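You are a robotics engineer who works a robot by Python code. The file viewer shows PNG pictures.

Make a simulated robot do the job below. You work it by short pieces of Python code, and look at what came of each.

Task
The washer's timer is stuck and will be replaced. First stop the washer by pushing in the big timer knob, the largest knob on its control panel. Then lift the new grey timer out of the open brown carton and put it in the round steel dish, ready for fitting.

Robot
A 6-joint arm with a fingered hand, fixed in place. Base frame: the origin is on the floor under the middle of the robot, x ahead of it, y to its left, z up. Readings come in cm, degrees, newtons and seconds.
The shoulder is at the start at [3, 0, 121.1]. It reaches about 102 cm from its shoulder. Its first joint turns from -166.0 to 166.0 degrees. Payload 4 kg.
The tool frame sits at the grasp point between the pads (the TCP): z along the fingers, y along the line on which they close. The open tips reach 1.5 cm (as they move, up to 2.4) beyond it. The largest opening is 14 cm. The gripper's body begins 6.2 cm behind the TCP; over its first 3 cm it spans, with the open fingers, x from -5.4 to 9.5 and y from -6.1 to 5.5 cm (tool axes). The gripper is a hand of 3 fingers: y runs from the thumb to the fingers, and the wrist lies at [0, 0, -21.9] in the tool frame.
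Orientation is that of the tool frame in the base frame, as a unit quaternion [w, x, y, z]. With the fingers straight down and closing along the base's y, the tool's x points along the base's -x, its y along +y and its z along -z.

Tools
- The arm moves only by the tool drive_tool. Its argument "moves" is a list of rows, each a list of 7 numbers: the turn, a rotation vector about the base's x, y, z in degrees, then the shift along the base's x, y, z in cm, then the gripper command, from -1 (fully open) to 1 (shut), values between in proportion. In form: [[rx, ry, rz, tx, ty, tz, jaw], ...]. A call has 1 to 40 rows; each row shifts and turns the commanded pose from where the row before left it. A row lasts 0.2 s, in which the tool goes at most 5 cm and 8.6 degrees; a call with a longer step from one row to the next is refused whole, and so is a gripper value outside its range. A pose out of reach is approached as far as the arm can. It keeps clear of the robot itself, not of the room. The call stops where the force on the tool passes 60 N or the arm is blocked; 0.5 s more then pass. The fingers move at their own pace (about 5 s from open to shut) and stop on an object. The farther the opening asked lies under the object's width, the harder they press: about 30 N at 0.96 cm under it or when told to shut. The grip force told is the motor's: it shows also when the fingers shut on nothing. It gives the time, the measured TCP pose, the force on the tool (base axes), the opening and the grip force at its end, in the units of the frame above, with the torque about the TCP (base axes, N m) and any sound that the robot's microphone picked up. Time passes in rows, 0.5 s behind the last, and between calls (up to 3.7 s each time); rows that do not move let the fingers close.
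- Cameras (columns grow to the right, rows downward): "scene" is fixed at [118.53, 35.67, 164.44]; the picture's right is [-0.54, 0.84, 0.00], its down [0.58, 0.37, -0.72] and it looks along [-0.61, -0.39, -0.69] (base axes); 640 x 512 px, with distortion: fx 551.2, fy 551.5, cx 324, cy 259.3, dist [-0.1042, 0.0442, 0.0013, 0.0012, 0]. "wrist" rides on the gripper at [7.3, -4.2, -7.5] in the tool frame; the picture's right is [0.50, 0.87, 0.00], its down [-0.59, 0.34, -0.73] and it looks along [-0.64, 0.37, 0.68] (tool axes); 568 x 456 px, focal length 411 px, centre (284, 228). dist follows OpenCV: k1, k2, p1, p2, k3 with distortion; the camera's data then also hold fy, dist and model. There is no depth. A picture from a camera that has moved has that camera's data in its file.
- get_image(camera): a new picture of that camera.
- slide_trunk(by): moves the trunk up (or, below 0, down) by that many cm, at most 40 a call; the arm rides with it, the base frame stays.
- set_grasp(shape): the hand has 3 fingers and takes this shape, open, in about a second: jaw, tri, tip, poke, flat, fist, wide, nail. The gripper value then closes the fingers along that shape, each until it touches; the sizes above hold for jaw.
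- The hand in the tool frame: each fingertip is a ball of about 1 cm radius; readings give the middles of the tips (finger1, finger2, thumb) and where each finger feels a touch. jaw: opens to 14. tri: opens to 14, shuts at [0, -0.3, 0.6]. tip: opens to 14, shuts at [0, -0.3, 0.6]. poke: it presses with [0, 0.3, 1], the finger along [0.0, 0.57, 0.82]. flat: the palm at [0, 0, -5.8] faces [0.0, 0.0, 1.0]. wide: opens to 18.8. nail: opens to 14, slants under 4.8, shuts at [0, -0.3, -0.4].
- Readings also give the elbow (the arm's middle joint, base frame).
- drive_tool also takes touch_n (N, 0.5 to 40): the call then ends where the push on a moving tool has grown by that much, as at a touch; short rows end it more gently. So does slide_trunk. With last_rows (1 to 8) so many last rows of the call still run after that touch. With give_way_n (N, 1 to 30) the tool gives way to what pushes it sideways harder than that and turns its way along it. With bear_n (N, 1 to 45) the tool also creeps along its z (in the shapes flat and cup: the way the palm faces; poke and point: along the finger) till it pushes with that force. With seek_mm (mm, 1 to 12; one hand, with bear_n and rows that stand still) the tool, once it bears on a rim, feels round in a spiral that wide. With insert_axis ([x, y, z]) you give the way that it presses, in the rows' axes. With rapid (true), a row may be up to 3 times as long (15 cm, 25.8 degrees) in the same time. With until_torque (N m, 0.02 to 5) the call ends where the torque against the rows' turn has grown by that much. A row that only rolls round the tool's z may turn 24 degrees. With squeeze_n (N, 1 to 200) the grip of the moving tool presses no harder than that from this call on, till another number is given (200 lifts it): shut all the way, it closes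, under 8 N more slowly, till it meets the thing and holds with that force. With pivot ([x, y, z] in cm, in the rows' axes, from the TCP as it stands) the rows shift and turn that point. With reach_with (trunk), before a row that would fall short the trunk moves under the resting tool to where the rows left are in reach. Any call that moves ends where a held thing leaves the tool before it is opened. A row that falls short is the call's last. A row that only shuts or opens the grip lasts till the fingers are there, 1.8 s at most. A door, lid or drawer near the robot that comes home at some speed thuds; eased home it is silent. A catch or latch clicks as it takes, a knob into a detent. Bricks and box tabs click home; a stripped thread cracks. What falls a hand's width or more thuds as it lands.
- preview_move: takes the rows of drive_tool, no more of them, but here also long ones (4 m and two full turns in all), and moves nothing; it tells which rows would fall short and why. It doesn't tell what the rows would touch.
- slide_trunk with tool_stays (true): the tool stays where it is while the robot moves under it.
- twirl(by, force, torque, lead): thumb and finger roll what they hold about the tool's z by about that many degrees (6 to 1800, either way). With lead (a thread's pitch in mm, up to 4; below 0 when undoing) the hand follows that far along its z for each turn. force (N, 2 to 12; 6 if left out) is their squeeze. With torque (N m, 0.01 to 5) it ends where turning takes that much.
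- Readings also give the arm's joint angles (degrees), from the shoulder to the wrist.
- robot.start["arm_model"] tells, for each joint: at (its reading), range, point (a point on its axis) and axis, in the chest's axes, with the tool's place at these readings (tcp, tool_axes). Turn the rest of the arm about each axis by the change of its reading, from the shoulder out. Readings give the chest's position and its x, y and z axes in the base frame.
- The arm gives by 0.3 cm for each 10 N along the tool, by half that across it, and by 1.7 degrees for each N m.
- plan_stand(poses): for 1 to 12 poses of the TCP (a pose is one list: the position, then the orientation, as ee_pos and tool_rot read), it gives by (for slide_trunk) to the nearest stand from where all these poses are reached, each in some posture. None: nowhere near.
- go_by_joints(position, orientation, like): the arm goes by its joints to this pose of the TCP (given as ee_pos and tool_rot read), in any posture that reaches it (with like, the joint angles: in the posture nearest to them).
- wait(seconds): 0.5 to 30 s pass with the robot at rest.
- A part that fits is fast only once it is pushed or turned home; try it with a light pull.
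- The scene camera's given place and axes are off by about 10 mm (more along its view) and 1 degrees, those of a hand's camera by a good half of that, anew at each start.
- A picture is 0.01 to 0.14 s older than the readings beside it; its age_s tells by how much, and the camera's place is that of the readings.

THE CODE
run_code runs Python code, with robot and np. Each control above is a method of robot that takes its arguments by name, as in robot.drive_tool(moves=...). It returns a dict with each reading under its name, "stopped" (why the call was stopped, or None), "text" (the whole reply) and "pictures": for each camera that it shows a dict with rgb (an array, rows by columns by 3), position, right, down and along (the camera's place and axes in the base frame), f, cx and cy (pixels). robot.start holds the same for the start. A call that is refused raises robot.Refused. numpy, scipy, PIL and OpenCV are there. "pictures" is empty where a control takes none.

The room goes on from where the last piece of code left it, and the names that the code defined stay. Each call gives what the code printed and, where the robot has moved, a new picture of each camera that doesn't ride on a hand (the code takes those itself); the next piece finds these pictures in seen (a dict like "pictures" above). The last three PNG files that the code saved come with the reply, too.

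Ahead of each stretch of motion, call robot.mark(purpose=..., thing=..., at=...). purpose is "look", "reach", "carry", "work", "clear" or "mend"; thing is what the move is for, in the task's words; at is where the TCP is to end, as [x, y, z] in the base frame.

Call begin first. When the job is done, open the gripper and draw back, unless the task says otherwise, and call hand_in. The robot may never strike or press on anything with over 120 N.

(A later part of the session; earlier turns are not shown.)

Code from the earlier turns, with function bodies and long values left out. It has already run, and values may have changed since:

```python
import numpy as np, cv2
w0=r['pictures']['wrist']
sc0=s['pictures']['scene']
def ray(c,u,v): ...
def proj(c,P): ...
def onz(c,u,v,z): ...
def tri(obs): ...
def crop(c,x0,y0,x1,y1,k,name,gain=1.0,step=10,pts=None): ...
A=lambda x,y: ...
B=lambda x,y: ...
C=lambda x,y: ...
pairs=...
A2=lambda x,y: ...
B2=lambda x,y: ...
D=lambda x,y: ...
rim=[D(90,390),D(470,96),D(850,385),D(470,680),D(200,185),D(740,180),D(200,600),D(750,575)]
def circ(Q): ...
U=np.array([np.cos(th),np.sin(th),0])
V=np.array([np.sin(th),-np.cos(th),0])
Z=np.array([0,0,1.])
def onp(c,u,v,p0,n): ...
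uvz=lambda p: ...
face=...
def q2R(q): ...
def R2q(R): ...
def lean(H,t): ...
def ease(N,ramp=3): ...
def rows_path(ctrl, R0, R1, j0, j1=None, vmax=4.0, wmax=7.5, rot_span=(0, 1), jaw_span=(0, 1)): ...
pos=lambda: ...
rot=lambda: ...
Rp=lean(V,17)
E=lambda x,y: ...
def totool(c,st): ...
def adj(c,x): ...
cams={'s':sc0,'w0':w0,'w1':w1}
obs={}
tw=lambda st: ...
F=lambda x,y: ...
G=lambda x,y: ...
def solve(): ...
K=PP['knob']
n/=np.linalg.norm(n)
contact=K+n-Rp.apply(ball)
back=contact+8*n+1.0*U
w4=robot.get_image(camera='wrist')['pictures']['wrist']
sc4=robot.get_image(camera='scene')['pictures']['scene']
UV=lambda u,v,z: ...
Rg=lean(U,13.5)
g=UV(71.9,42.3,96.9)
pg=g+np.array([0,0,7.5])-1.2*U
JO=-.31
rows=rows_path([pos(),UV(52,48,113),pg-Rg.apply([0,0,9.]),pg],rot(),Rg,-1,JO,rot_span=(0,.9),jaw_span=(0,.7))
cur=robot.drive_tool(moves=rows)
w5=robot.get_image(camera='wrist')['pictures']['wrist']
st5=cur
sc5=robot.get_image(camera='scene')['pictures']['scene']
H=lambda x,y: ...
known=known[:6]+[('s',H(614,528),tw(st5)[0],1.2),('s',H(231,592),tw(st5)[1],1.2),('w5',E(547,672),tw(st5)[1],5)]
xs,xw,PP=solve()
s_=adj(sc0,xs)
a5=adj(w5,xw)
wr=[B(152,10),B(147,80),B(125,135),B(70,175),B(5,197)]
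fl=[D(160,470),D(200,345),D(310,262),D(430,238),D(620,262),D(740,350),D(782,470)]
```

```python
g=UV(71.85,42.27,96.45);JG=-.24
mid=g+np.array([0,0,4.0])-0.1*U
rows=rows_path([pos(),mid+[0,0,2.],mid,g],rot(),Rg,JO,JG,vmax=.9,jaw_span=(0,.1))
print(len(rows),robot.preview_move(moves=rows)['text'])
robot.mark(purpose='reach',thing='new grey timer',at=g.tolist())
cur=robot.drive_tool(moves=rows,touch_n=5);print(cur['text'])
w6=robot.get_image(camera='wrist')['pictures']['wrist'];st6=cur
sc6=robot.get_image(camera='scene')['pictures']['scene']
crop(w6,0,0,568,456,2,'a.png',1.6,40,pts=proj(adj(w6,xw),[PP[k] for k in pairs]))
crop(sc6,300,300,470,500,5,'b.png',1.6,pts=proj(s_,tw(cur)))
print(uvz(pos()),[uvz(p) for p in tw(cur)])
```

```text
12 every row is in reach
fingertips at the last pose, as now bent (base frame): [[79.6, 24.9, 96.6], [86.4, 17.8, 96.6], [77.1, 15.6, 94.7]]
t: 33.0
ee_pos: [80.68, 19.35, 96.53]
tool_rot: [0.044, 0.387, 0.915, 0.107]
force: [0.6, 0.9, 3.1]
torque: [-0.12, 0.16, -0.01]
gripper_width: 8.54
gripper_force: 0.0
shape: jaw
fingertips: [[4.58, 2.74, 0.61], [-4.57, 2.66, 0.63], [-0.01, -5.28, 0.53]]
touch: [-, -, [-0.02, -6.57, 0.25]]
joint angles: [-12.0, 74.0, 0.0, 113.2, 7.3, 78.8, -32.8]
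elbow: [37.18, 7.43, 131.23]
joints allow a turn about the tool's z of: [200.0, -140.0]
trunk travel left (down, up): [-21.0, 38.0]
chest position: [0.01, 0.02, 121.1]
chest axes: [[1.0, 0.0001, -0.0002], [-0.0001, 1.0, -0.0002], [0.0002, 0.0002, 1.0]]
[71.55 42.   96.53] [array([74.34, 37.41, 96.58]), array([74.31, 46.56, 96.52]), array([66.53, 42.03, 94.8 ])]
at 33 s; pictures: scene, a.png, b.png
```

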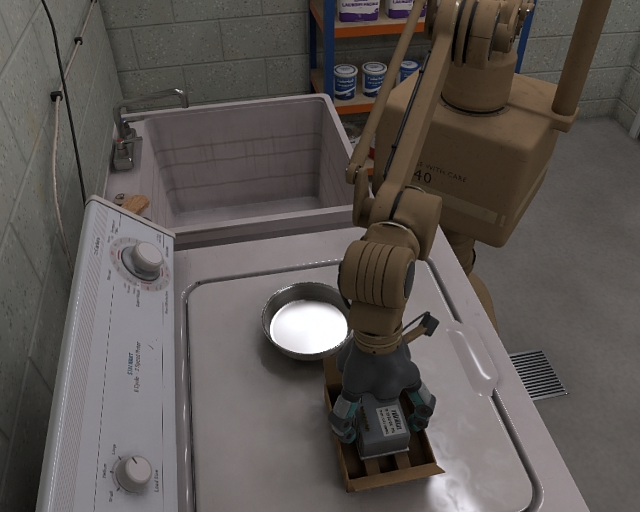

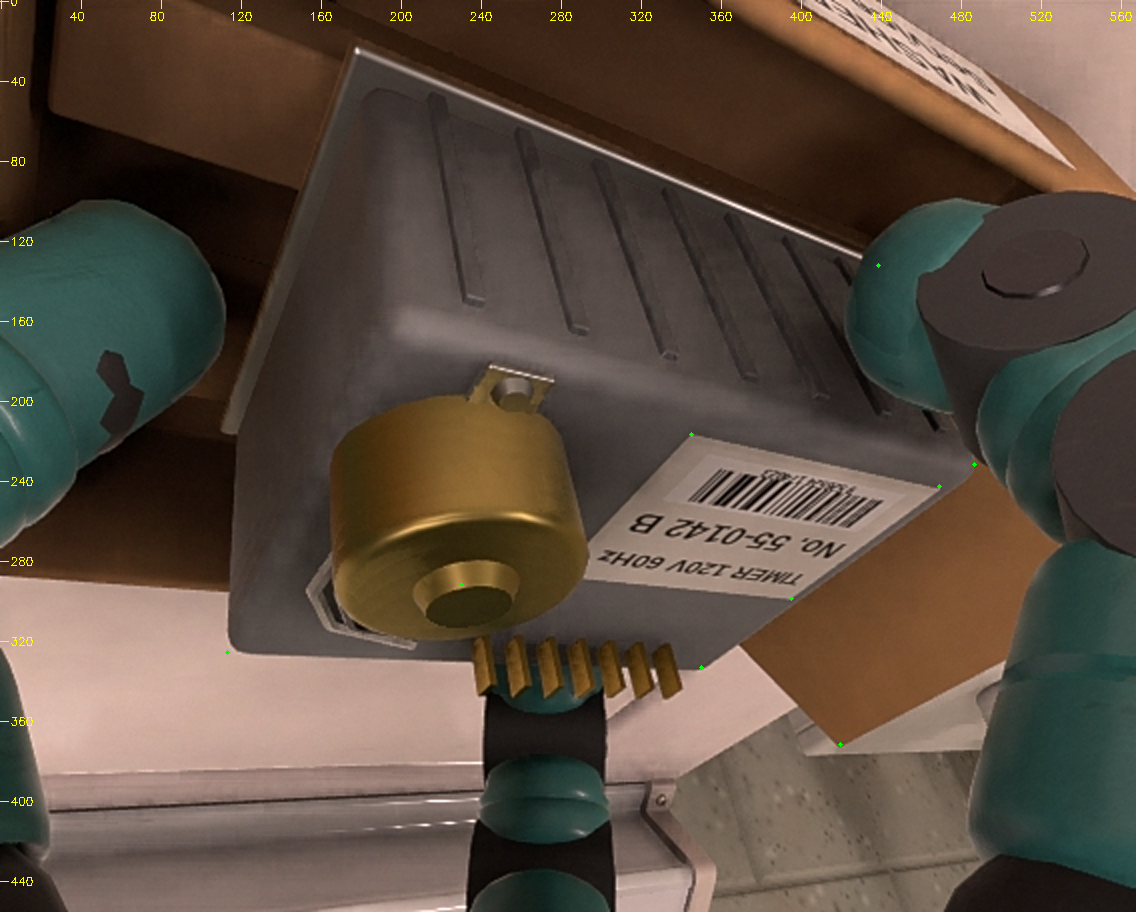

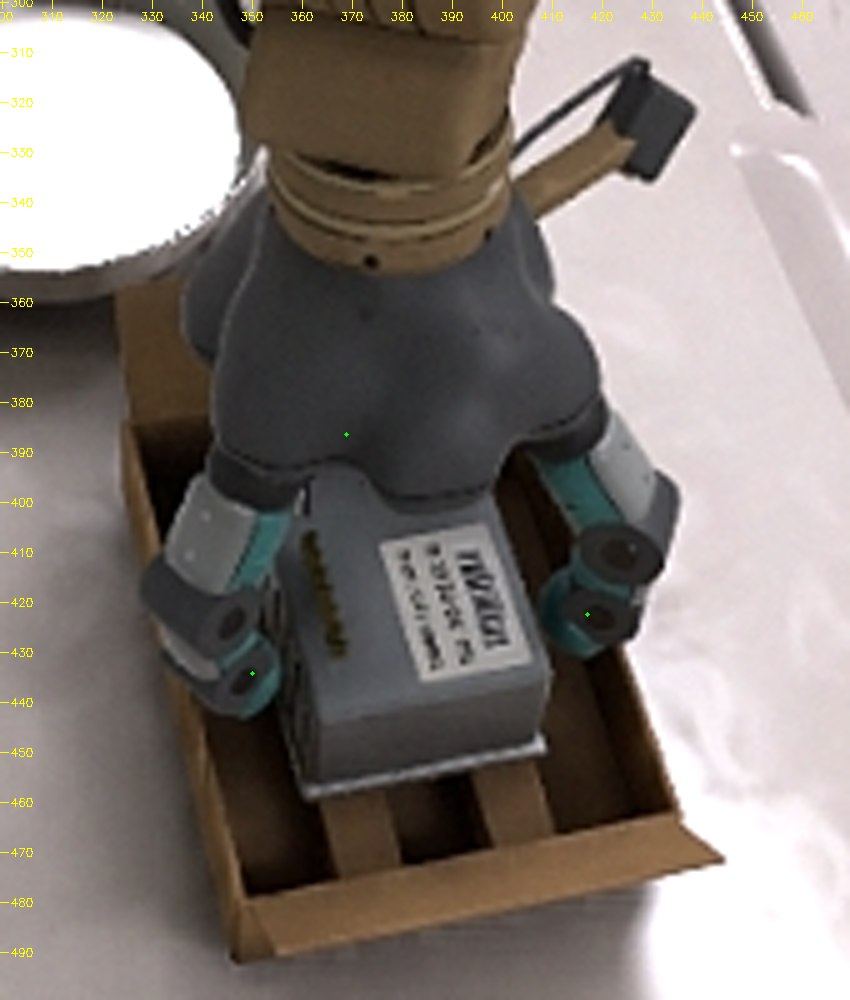

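```python
d=0.25*U+0.25*V
robot.mark(purpose='reach',thing='new grey timer',at=(pos()+d).tolist())
cur=robot.drive_tool(moves=[[0,0,0,*d,JG],[0,0,0,0,0,0,1],[0,0,0,0,0,0,1]],squeeze_n=20);print(cur['text'])
w7=robot.get_image(camera='wrist')['pictures']['wrist'];st7=cur
sc7=robot.get_image(camera='scene')['pictures']['scene']
crop(w7,0,0,568,456,2,'a.png',1.6,40,pts=proj(adj(w7,xw),[PP[k] for k in pairs]))
crop(sc7,300,300,470,500,5,'b.png',1.6,pts=proj(s_,tw(cur)))
print(uvz(pos()),[uvz(p) for p in tw(cur)])
```

```text
t: 35.3
ee_pos: [81.21, 19.28, 96.46]
tool_rot: [0.045, 0.387, 0.915, 0.107]
force: [-0.4, 0.2, -0.7]
mean force: [-0.31, 0.05, -0.11]
torque: [-0.06, 0.03, -0.05]
gripper_width: 7.02
gripper_force: 19.8
shape: jaw
fingertips: [[4.13, 2.45, 0.52], [-3.74, 2.11, 0.49], [0.04, -4.46, 0.54]]
touch: [[3.47, 2.37, 0.46], [-2.82, 2.09, 0.49], [0.02, -3.55, 0.59]]
joint angles: [-11.9, 74.5, 0.0, 112.6, 7.4, 78.7, -32.9]
elbow: [37.11, 7.28, 130.7]
joints allow a turn about the tool's z of: [200.0, -140.0]
trunk travel left (down, up): [-21.0, 38.0]
chest position: [0.15, -0.08, 121.05]
chest axes: [[1.0, 0.0, -0.0006], [0.0, 1.0, -0.0002], [0.0006, 0.0002, 1.0]]
[71.88 42.42 96.46] [array([74.37, 38.28, 96.52]), array([74.07, 46.15, 96.47]), array([67.67, 42.4 , 94.91])]
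at 35 s; pictures: scene, a.png, b.png
```

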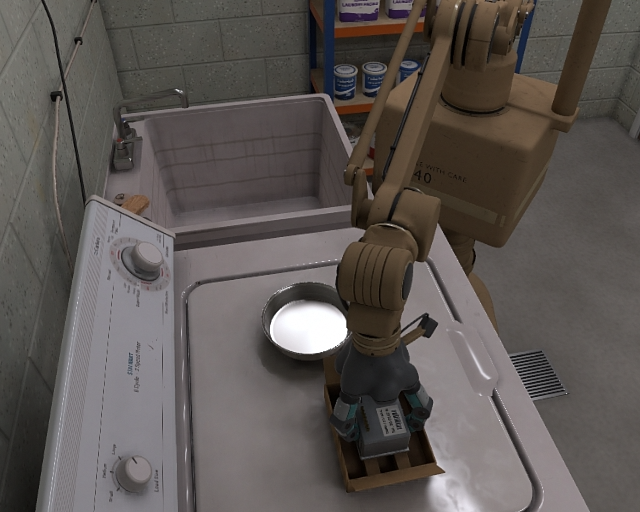

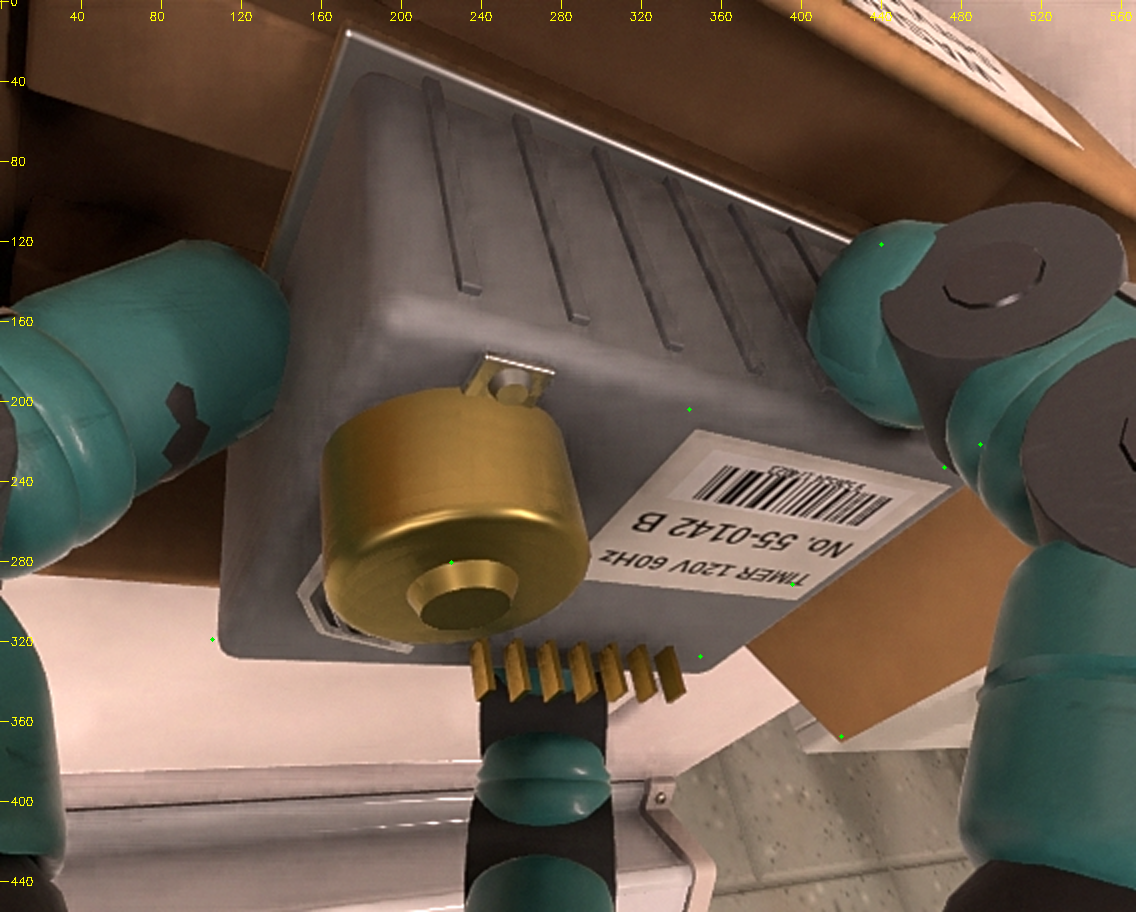

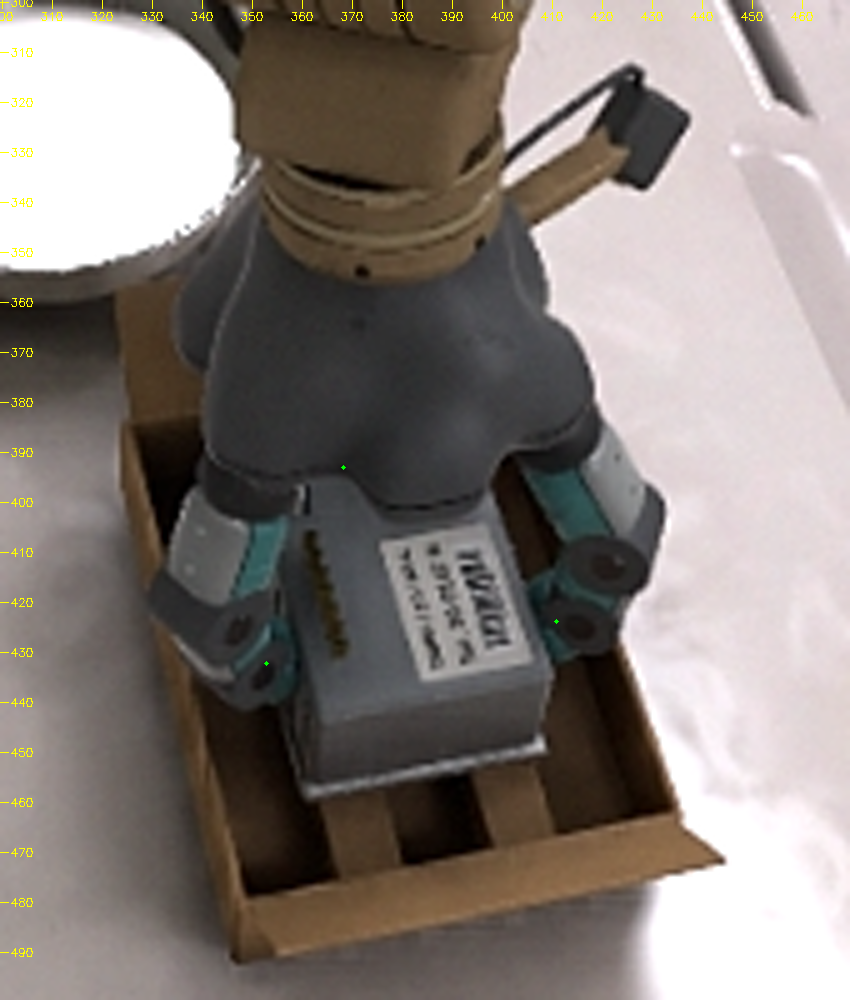

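```python
p0=pos();up=p0+[0,0,9.5]-1.2*U
rows=rows_path([p0,p0+[0,0,4.],p0+[0,0,8.],up],Rg,Rg,1,vmax=1.5)
print(len(rows),robot.preview_move(moves=rows)['text'])
robot.mark(purpose='carry',thing='new grey timer',at=up.tolist())
cur=robot.drive_tool(moves=rows);print(cur['text'])
w8=robot.get_image(camera='wrist')['pictures']['wrist'];st8=cur
sc8=robot.get_image(camera='scene')['pictures']['scene']
crop(w8,0,0,568,456,2,'a.png',1.6,40)
crop(sc8,300,300,470,500,5,'b.png',1.8)
print(uvz(pos()),[uvz(p) for p in tw(cur)])
```

```text
10 every row is in reach
fingertips at the last pose, as now bent (base frame): [[79.2, 23.2, 106.1], [84.5, 17.3, 106.0], [77.4, 15.6, 104.5]]
t: 37.9
ee_pos: [80.37, 18.48, 106.12]
tool_rot: [0.045, 0.387, 0.915, 0.107]
force: [0.2, -0.4, -3.2]
torque: [-0.04, 0.0, 0.02]
gripper_width: 7.02
gripper_force: 19.7
shape: jaw
fingertips: [[4.13, 2.45, 0.52], [-3.74, 2.11, 0.49], [0.04, -4.46, 0.54]]
touch: [[3.53, 2.43, 0.49], [-2.93, 2.18, 0.51], [0.01, -3.6, 0.54]]
joint angles: [-11.4, 64.5, 0.0, 106.0, 7.5, 78.7, -33.4]
elbow: [35.4, 6.57, 136.74]
joints allow a turn about the tool's z of: [200.0, -140.0]
trunk travel left (down, up): [-21.0, 38.0]
chest position: [0.14, -0.09, 121.05]
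chest axes: [[1.0, 0.0, -0.0006], [0.0, 1.0, -0.0002], [0.0006, 0.0002, 1.0]]
[ 70.72  42.41 106.12] [array([ 73.21,  38.27, 106.18]), array([ 72.91,  46.14, 106.13]), array([ 66.51,  42.39, 104.57])]
at 38 s; pictures: scene, a.png, b.png
```

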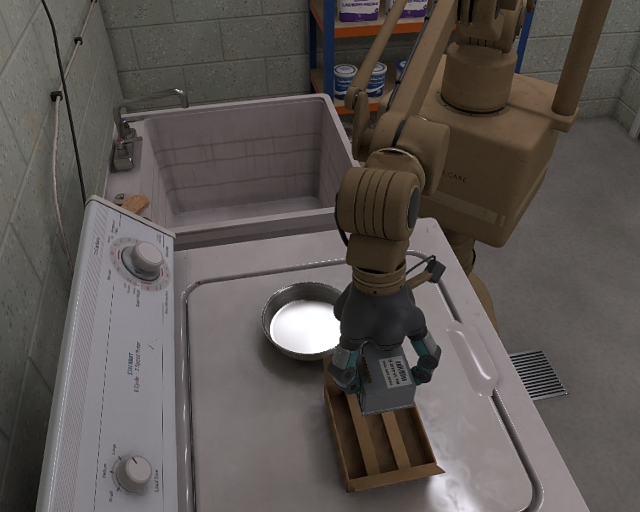

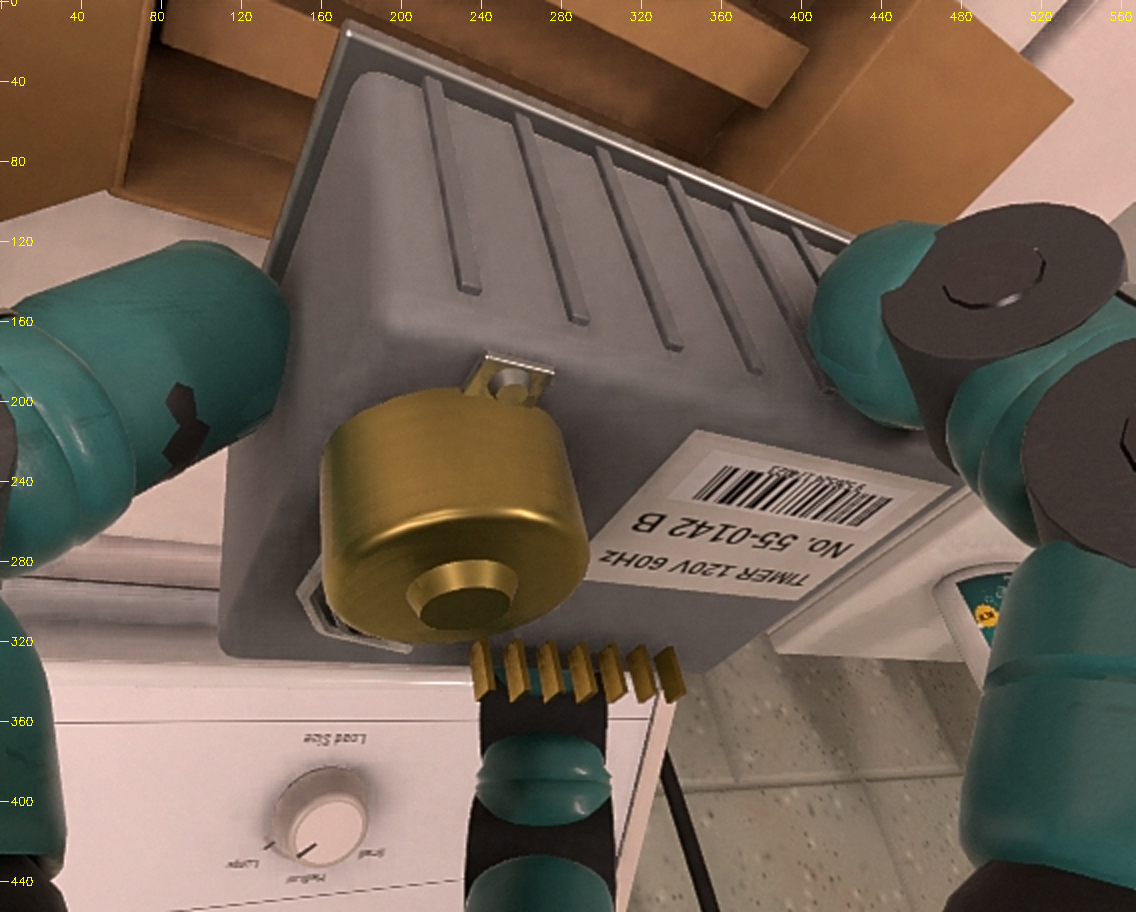

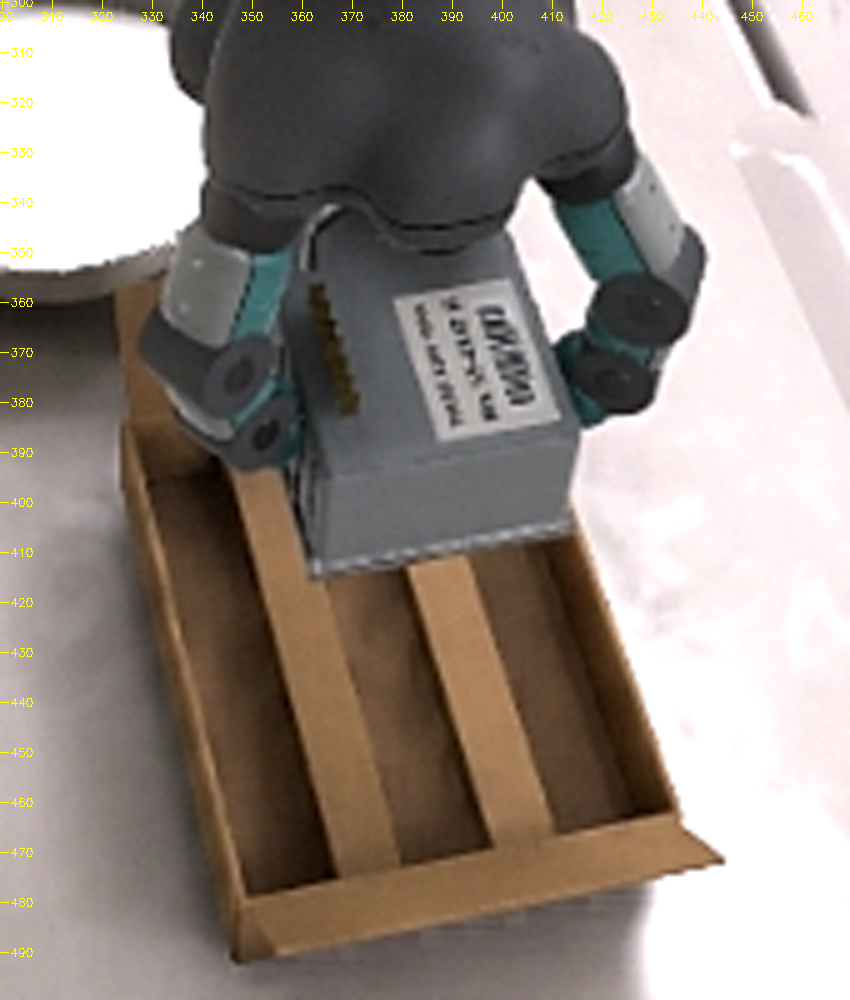

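```python
ab=UV(52.55,48.7,100.3)
rows=rows_path([pos(),UV(55,47.9,107),UV(52.55,48.7,106.5),ab],Rg,Rg,1,vmax=2.5)
print([uvz(p).tolist() for p in pos()+np.cumsum(np.array(rows)[:,3:6],0)])
robot.mark(purpose='carry',thing='new grey timer',at=UV(52.55,48.7,94.8).tolist())
cur=robot.drive_tool(moves=rows);print(cur['text'])
w9=robot.get_image(camera='wrist')['pictures']['wrist'];st9=cur
sc9=robot.get_image(camera='scene')['pictures']['scene']
an=np.linspace(0,2*np.pi,40);rimP=[UV(52.6+7.5*np.cos(t),48.55+7.5*np.sin(t),95.7) for t in an]
crop(w9,0,0,568,456,2,'a.png',1.4,40,pts=proj(adj(w9,xw),rimP))
crop(sc9,240,240,380,380,7,'b.png',1.6,pts=proj(s_,rimP))
print(uvz(pos()),[uvz(p) for p in tw(cur)])
```

```text
[[70.18, 42.6, 106.15], [68.87, 43.06, 106.22], [66.79, 43.78, 106.32], [64.47, 44.59, 106.41], [62.16, 45.4, 106.45], [59.84, 46.2, 106.42], [57.52, 47.0, 106.24], [55.26, 47.78, 105.7], [53.39, 48.42, 104.31], [52.67, 48.66, 102.26], [52.56, 48.7, 100.87], [52.55, 48.7, 100.3]]
t: 41.6
ee_pos: [71.58, 1.41, 100.2]
tool_rot: [0.045, 0.387, 0.915, 0.107]
force: [1.0, -0.9, -3.3]
torque: [-0.04, 0.04, -0.01]
gripper_width: 7.01
gripper_force: 20.0
shape: jaw
fingertips: [[4.13, 2.45, 0.52], [-3.74, 2.11, 0.49], [0.04, -4.46, 0.54]]
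touch: [[3.56, 2.31, 0.45], [-2.92, 2.08, 0.46], [-0.01, -3.56, 0.59]]
joint angles: [1.9, 52.9, 0.0, 129.6, 9.9, 80.7, -46.8]
elbow: [32.02, -0.97, 143.01]
joints allow a turn about the tool's z of: [220.0, -120.0]
trunk travel left (down, up): [-21.0, 38.0]
chest position: [0.14, -0.1, 121.05]
chest axes: [[1.0, 0.0, -0.0006], [0.0, 1.0, -0.0001], [0.0006, 0.0001, 1.0]]
[ 52.55  48.62 100.2 ] [array([ 55.04,  44.48, 100.26]), array([ 54.74,  52.35, 100.21]), array([48.34, 48.6 , 98.65])]
at 42 s; pictures: scene, a.png, b.png
```

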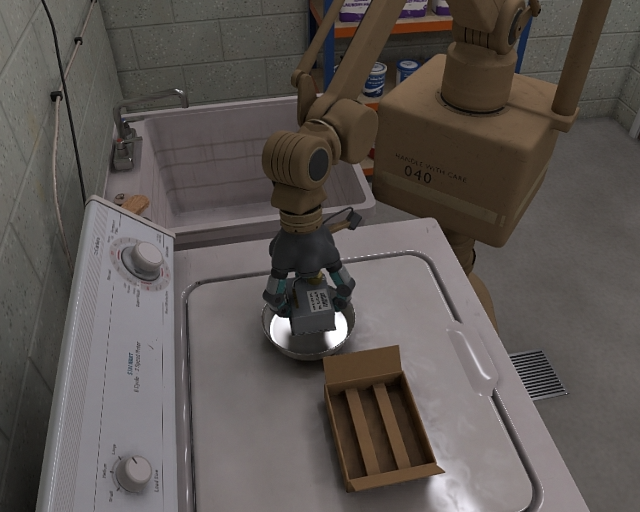

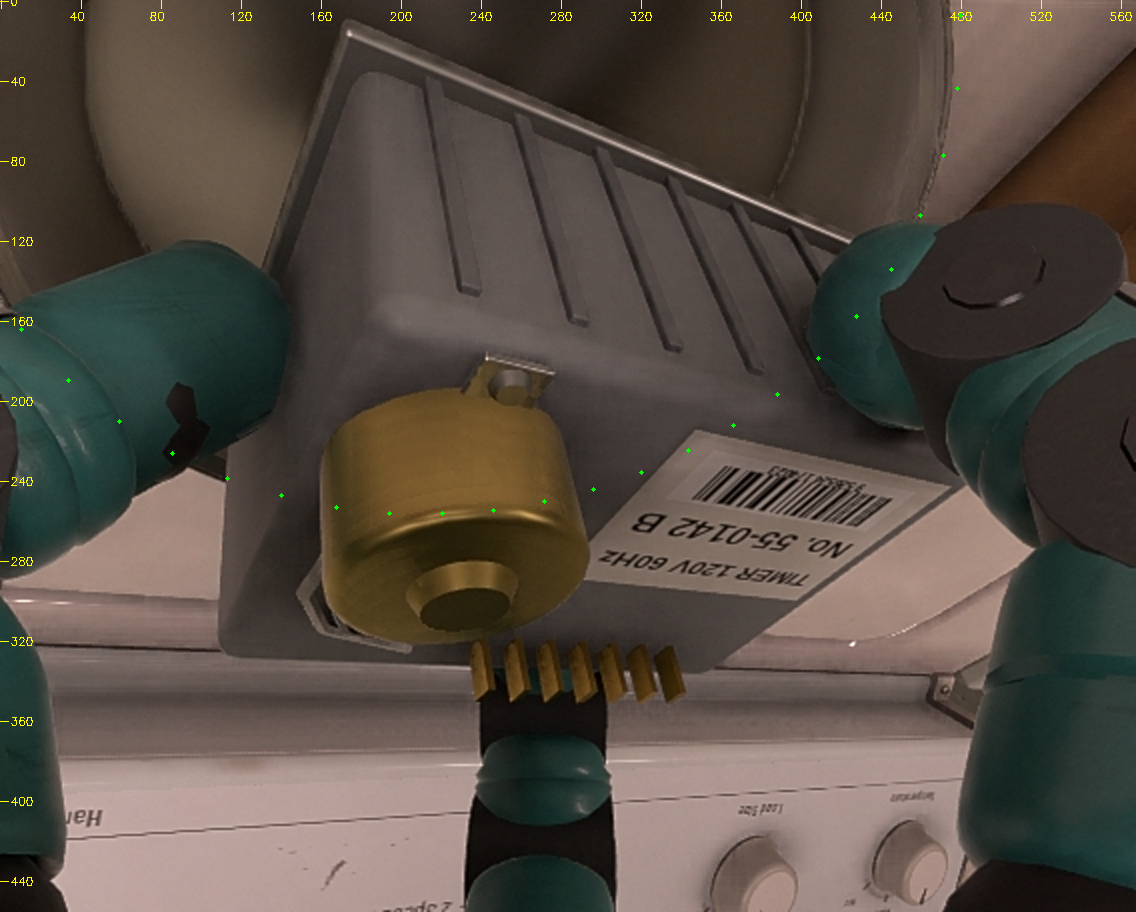

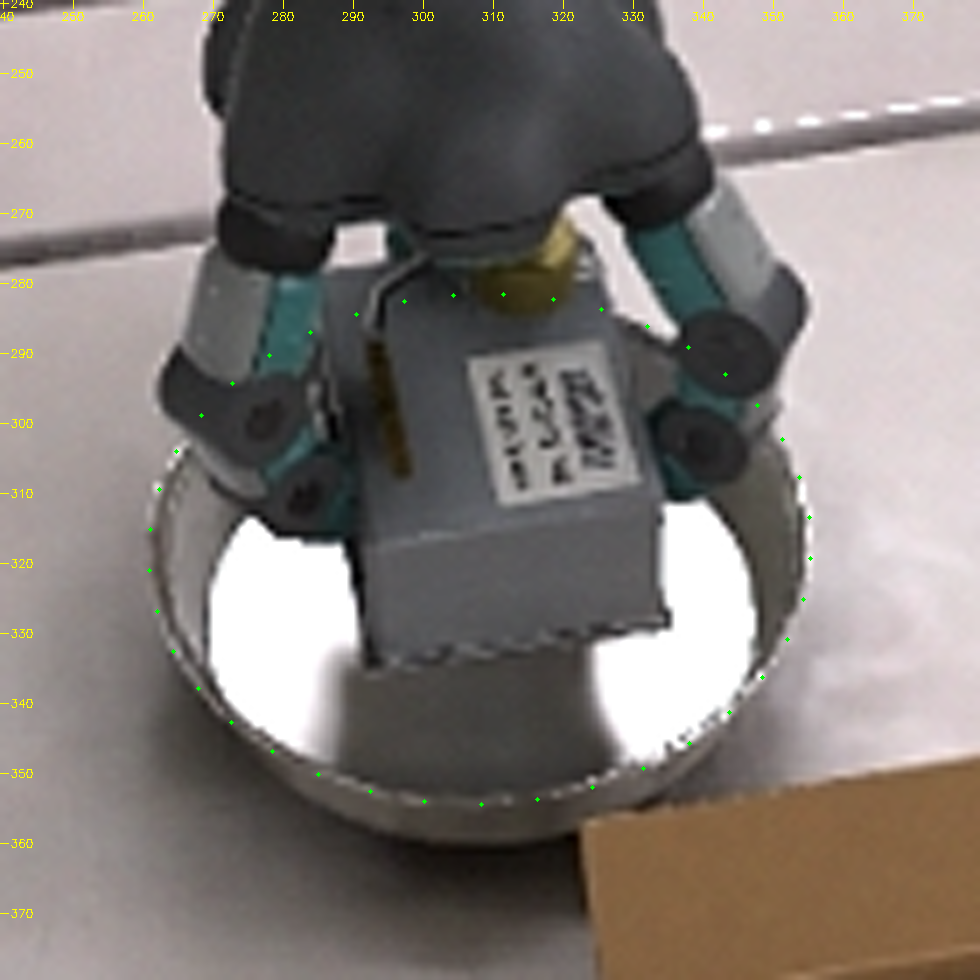

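```python
robot.mark(purpose='carry',thing='new grey timer',at=UV(52.55,48.65,94.8).tolist())
cur=robot.drive_tool(moves=[[0,0,0,0,0,-.5,1]]*8+[[0,0,0,0,0,-.22,1]]*11,touch_n=4);print(cur['text'])
w10=robot.get_image(camera='wrist')['pictures']['wrist'];st10=cur
sc10=robot.get_image(camera='scene')['pictures']['scene']
crop(w10,0,0,568,456,2,'a.png',1.4,40)
crop(sc10,240,240,380,380,7,'b.png',1.6,pts=proj(s_,rimP))
print(uvz(pos()),[uvz(p) for p in tw(cur)])
```

```text
t: 43.6
ee_pos: [71.67, 1.42, 97.22]
tool_rot: [0.045, 0.387, 0.915, 0.108]
force: [-0.7, 0.1, -2.0]
torque: [0.0, 0.0, -0.01]
gripper_width: 6.96
gripper_force: 20.1
shape: jaw
fingertips: [[4.13, 2.45, 0.52], [-3.74, 2.11, 0.49], [0.04, -4.33, 0.48]]
touch: [[3.48, 2.36, 0.49], [-2.91, 2.09, 0.48], [0.0, -3.57, 0.63]]
joint angles: [2.0, 56.2, 0.0, 132.5, 9.9, 80.7, -46.8]
elbow: [33.2, -0.76, 141.39]
joints allow a turn about the tool's z of: [220.0, -120.0]
trunk travel left (down, up): [-21.0, 38.0]
chest position: [0.12, -0.1, 121.05]
chest axes: [[1.0, 0.0, -0.0004], [0.0, 1.0, 0.0], [0.0004, 0.0, 1.0]]
stopped in row 8: the force on the tool changed by as much as was asked; the commanded pose now lies on the row's line, as far along as the tool got
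[52.63 48.67 97.22] [array([55.11, 44.53, 97.29]), array([54.81, 52.4 , 97.23]), array([48.53, 48.65, 95.75])]
at 44 s; pictures: scene, a.png, b.png
```

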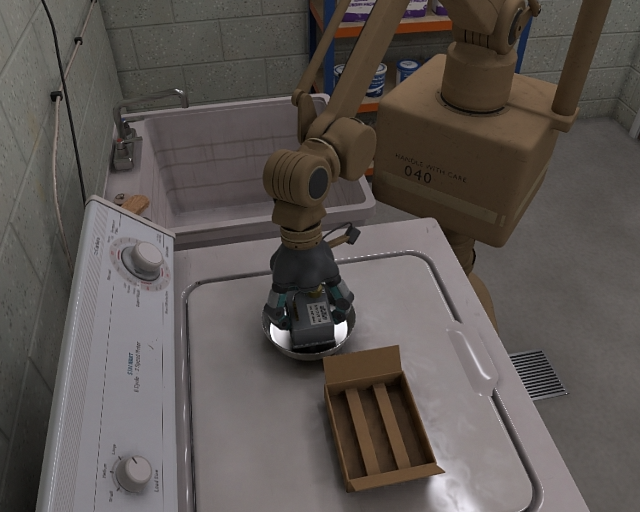

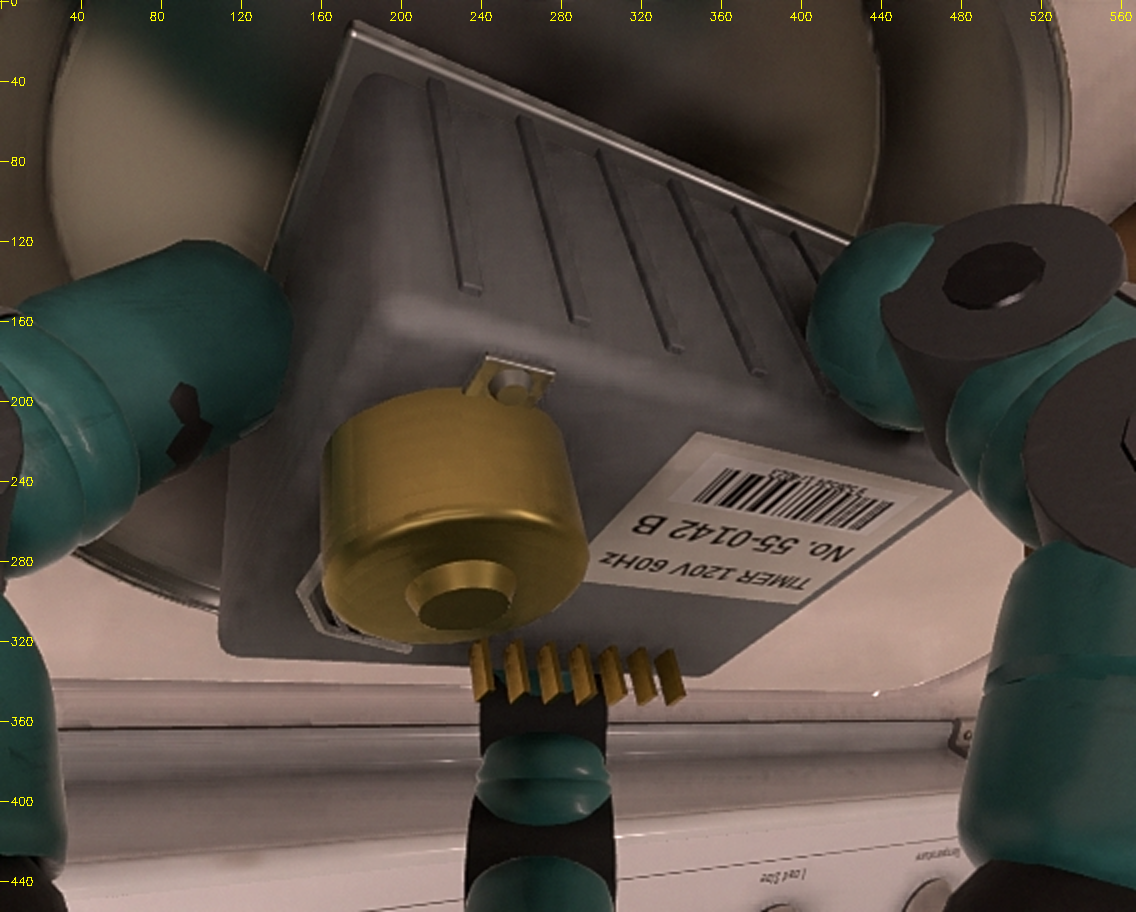

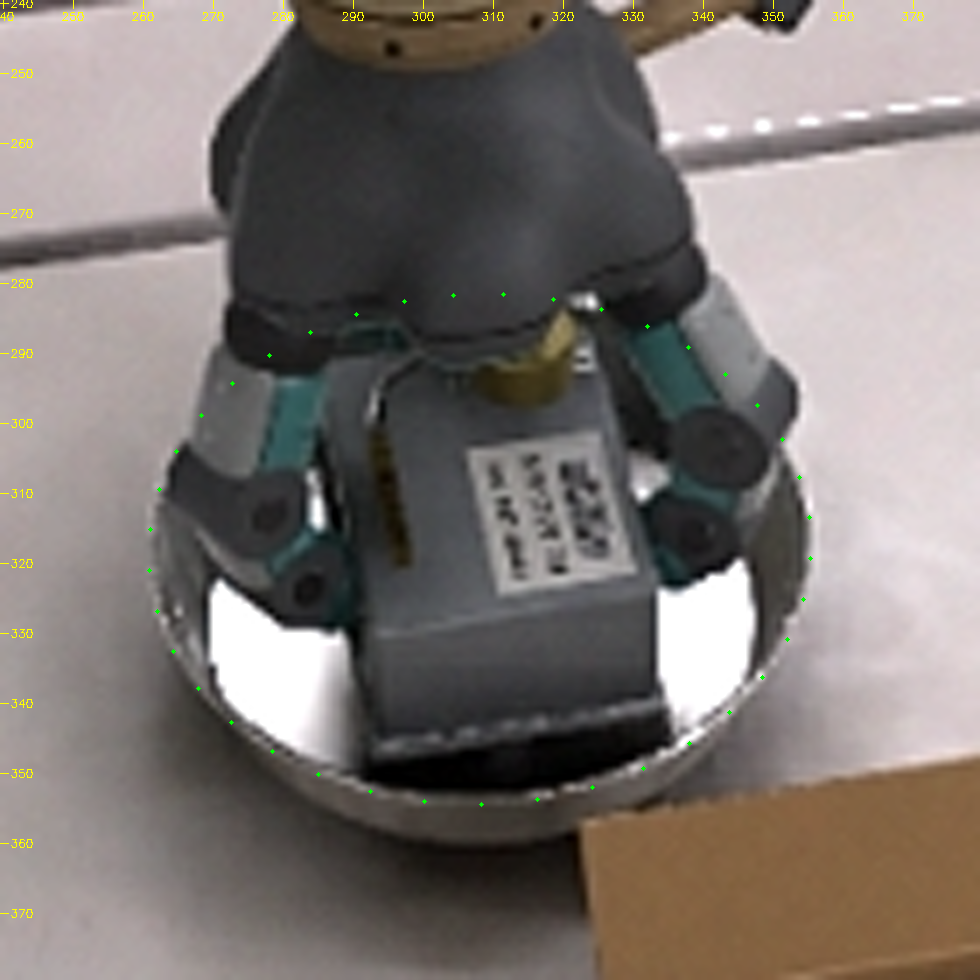

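```python
r=robot.wait(seconds=1.0);print(r['text'])
f9=[E(*p) for p in [(92,5),(85,70),(95,150),(120,210),(145,248),(803,5),(808,60),(798,140),(775,195)]]
f10=[E(*p) for p in [(75,30),(55,90),(48,160),(55,225),(72,275),(862,5),(878,70),(880,140),(865,220)]]
for z in (91.5,92,92.5,93,93.5,94):
    print(z,[ (lambda c:(uvz(np.r_[c[0],z])[:2].tolist(),float(c[1])))(circ([onz(c,*p,z) for p in f])) for c,f in((s_,fl),(adj(w9,xw),f9),(adj(w10,xw),f10))])
ims=[robot.get_image(camera='scene')['pictures']['scene'] for _ in range(4)]
m=dict(ims[0]);m['rgb']=(255*(np.mean([i['rgb'] for i in ims],0)/255)**0.55)
crop(m,255,290,365,370,9,'a.png',1.3)
m=dict(sc9);m['rgb']=(255*(sc9['rgb']/255)**0.6)
crop(m,310,335,460,500,6,'b.png',1.2)
m=dict(w10);m['rgb']=(255*(w10['rgb']/255)**0.55)
crop(m,0,0,568,230,2,'c.png',1.5,40)
```

```text
t: 44.6
ee_pos: [71.67, 1.42, 97.23]
tool_rot: [0.045, 0.387, 0.915, 0.107]
force: [-0.1, 0.0, -2.8]
mean force: [-0.09, 0.12, -2.34]
torque: [-0.02, -0.01, 0.0]
gripper_width: 6.96
gripper_force: 19.9
shape: jaw
fingertips: [[4.13, 2.45, 0.52], [-3.74, 2.11, 0.49], [0.04, -4.33, 0.48]]
touch: [[3.57, 2.34, 0.52], [-2.96, 2.1, 0.54], [-0.01, -3.63, 0.67]]
joint angles: [2.0, 56.2, 0.0, 132.5, 9.9, 80.7, -46.8]
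elbow: [33.2, -0.76, 141.39]
trunk travel left (down, up): [-21.0, 38.0]
chest position: [0.13, -0.1, 121.05]
chest axes: [[1.0, 0.0, -0.0005], [0.0, 1.0, -0.0001], [0.0005, 0.0001, 1.0]]
91.5 [([51.6, 48.51], 6.47), ([53.27, 49.59], 6.97), ([53.4, 49.77], 7.18)]
92 [([52.0, 48.56], 6.42), ([53.07, 49.31], 6.73), ([53.14, 49.42], 6.88)]
92.5 [([52.4, 48.62], 6.38), ([52.87, 49.04], 6.5), ([52.89, 49.08], 6.58)]
93 [([52.8, 48.67], 6.33), ([52.66, 48.76], 6.26), ([52.63, 48.73], 6.27)]
93.5 [([53.19, 48.73], 6.28), ([52.45, 48.49], 6.03), ([52.37, 48.38], 5.97)]
94 [([53.59, 48.78], 6.24), ([52.26, 48.22], 5.79), ([52.11, 48.04], 5.67)]
at 45 s; pictures: scene, a.png, b.png, c.png
```

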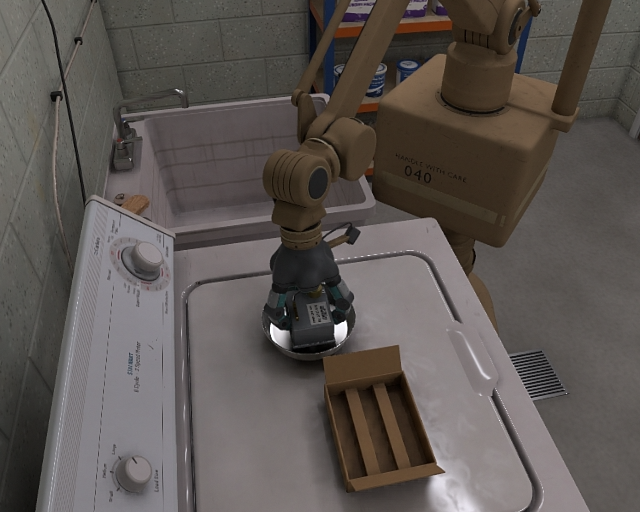

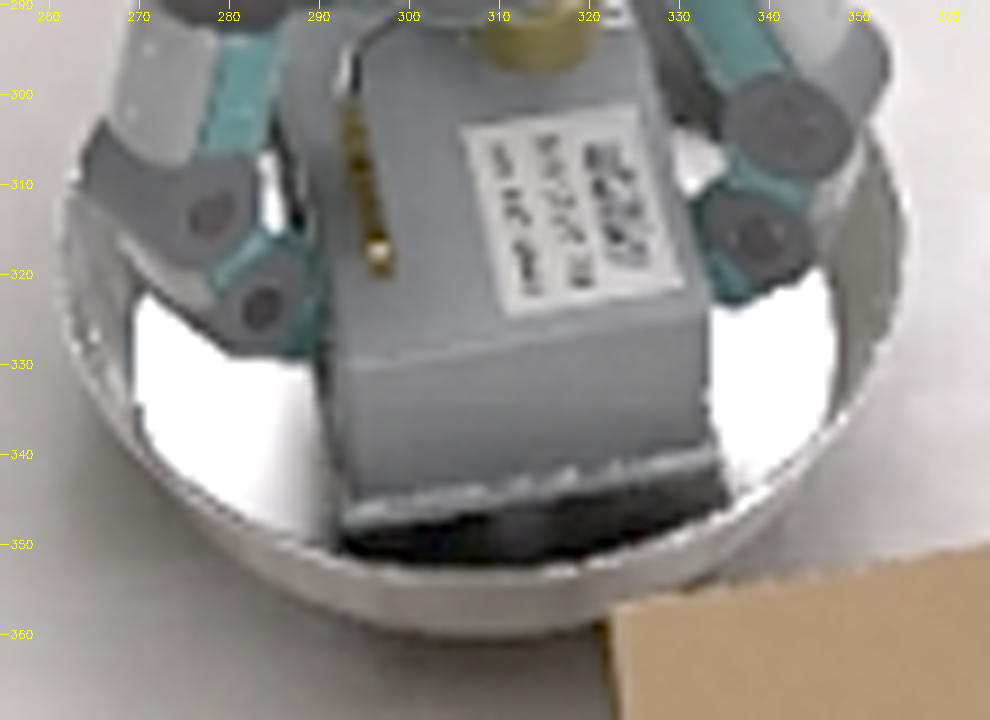

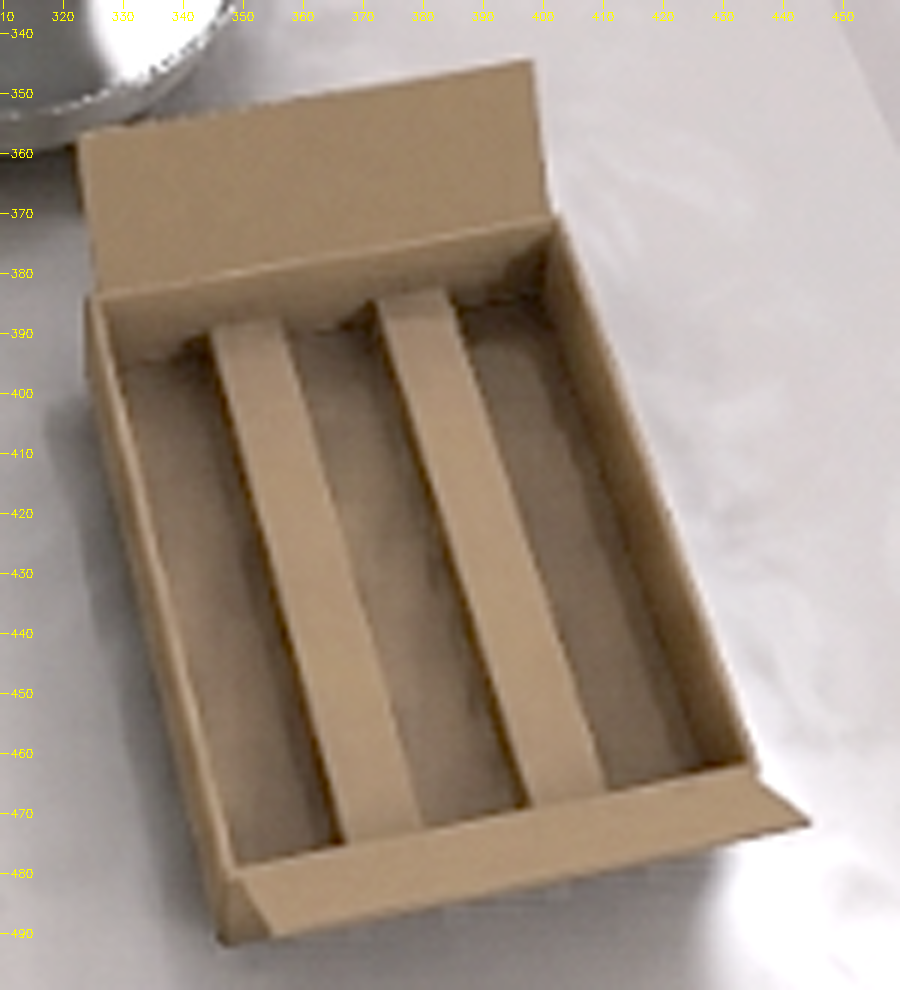

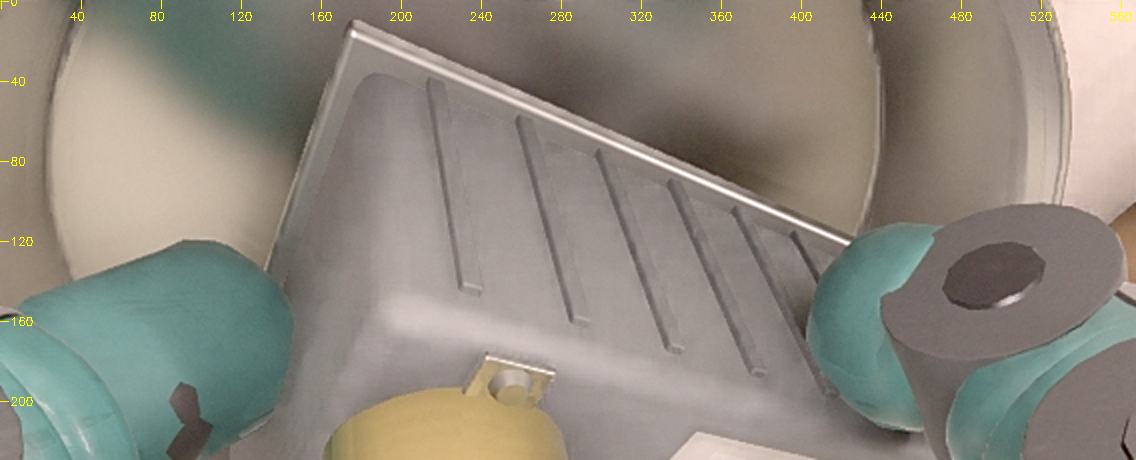

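```python
I=lambda x,y:(310+x/6-.5,335+y/6-.5)
a5=adj(w5,xw);a8=adj(w8,xw);a6=adj(w6,xw)
print('rail R far inner',[ (uvz(p),e) for p,e in [tri([(s_,*I(374,298)),(a5,*E(155,94)),(a8,*E(161,43)),(a6,*E(50,110))])]])
print('rail R near inner',[ (uvz(p),e) for p,e in [tri([(a8,*E(809,47)),(a5,*E(830,87))])]])
for nm,p in (('floor far L',I(125,368)),('floor far mid',I(320,330)),('floor far R',I(500,300)),('rail top',I(245,320)),('rim',I(245,273))):
    print(nm,uvz(onp(s_,*p,UV(65.4,0,0),U)))
print('w8 floor',uvz(onp(a8,*E(170,120),UV(0,47.8,0),V)))
print('plate corner',[ (uvz(p),e) for p,e in [tri([(a6,*E(357,45)),(adj(w0,xw),*B(633,281))])]])
m=dict(w8);m['rgb']=(255*(w8['rgb']/255)**0.6)
crop(m,0,0,200,140,5,'a.png',1.5,20)
m=dict(sc8);m['rgb']=(255*(sc8['rgb']/255)**0.6)
crop(m,345,380,430,440,11,'b.png',1.3,10)
m=dict(sc0);m['rgb']=(255*(sc0['rgb']/255)**0.45)
crop(m,345,425,430,485,11,'c.png',1.3,10)
```

```text
rail R far inner [(array([65.75, 42.39, 95.48]), [1.14, 1.45, 1.66, 2.25])]
rail R near inner [(array([80.25, 39.46, 92.06]), [0.01, 0.01])]
floor far L [65.4  47.43 92.1 ]
floor far mid [65.4  42.51 92.37]
floor far R [65.4  37.9  92.37]
rail top [65.4  44.45 93.39]
rim [65.4  44.52 95.46]
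w8 floor [66.07 47.8  92.3 ]
plate corner [(array([68.08, 39.03, 93.61]), [0.06, 0.06])]
at 45 s; pictures: a.png, b.png, c.png
```

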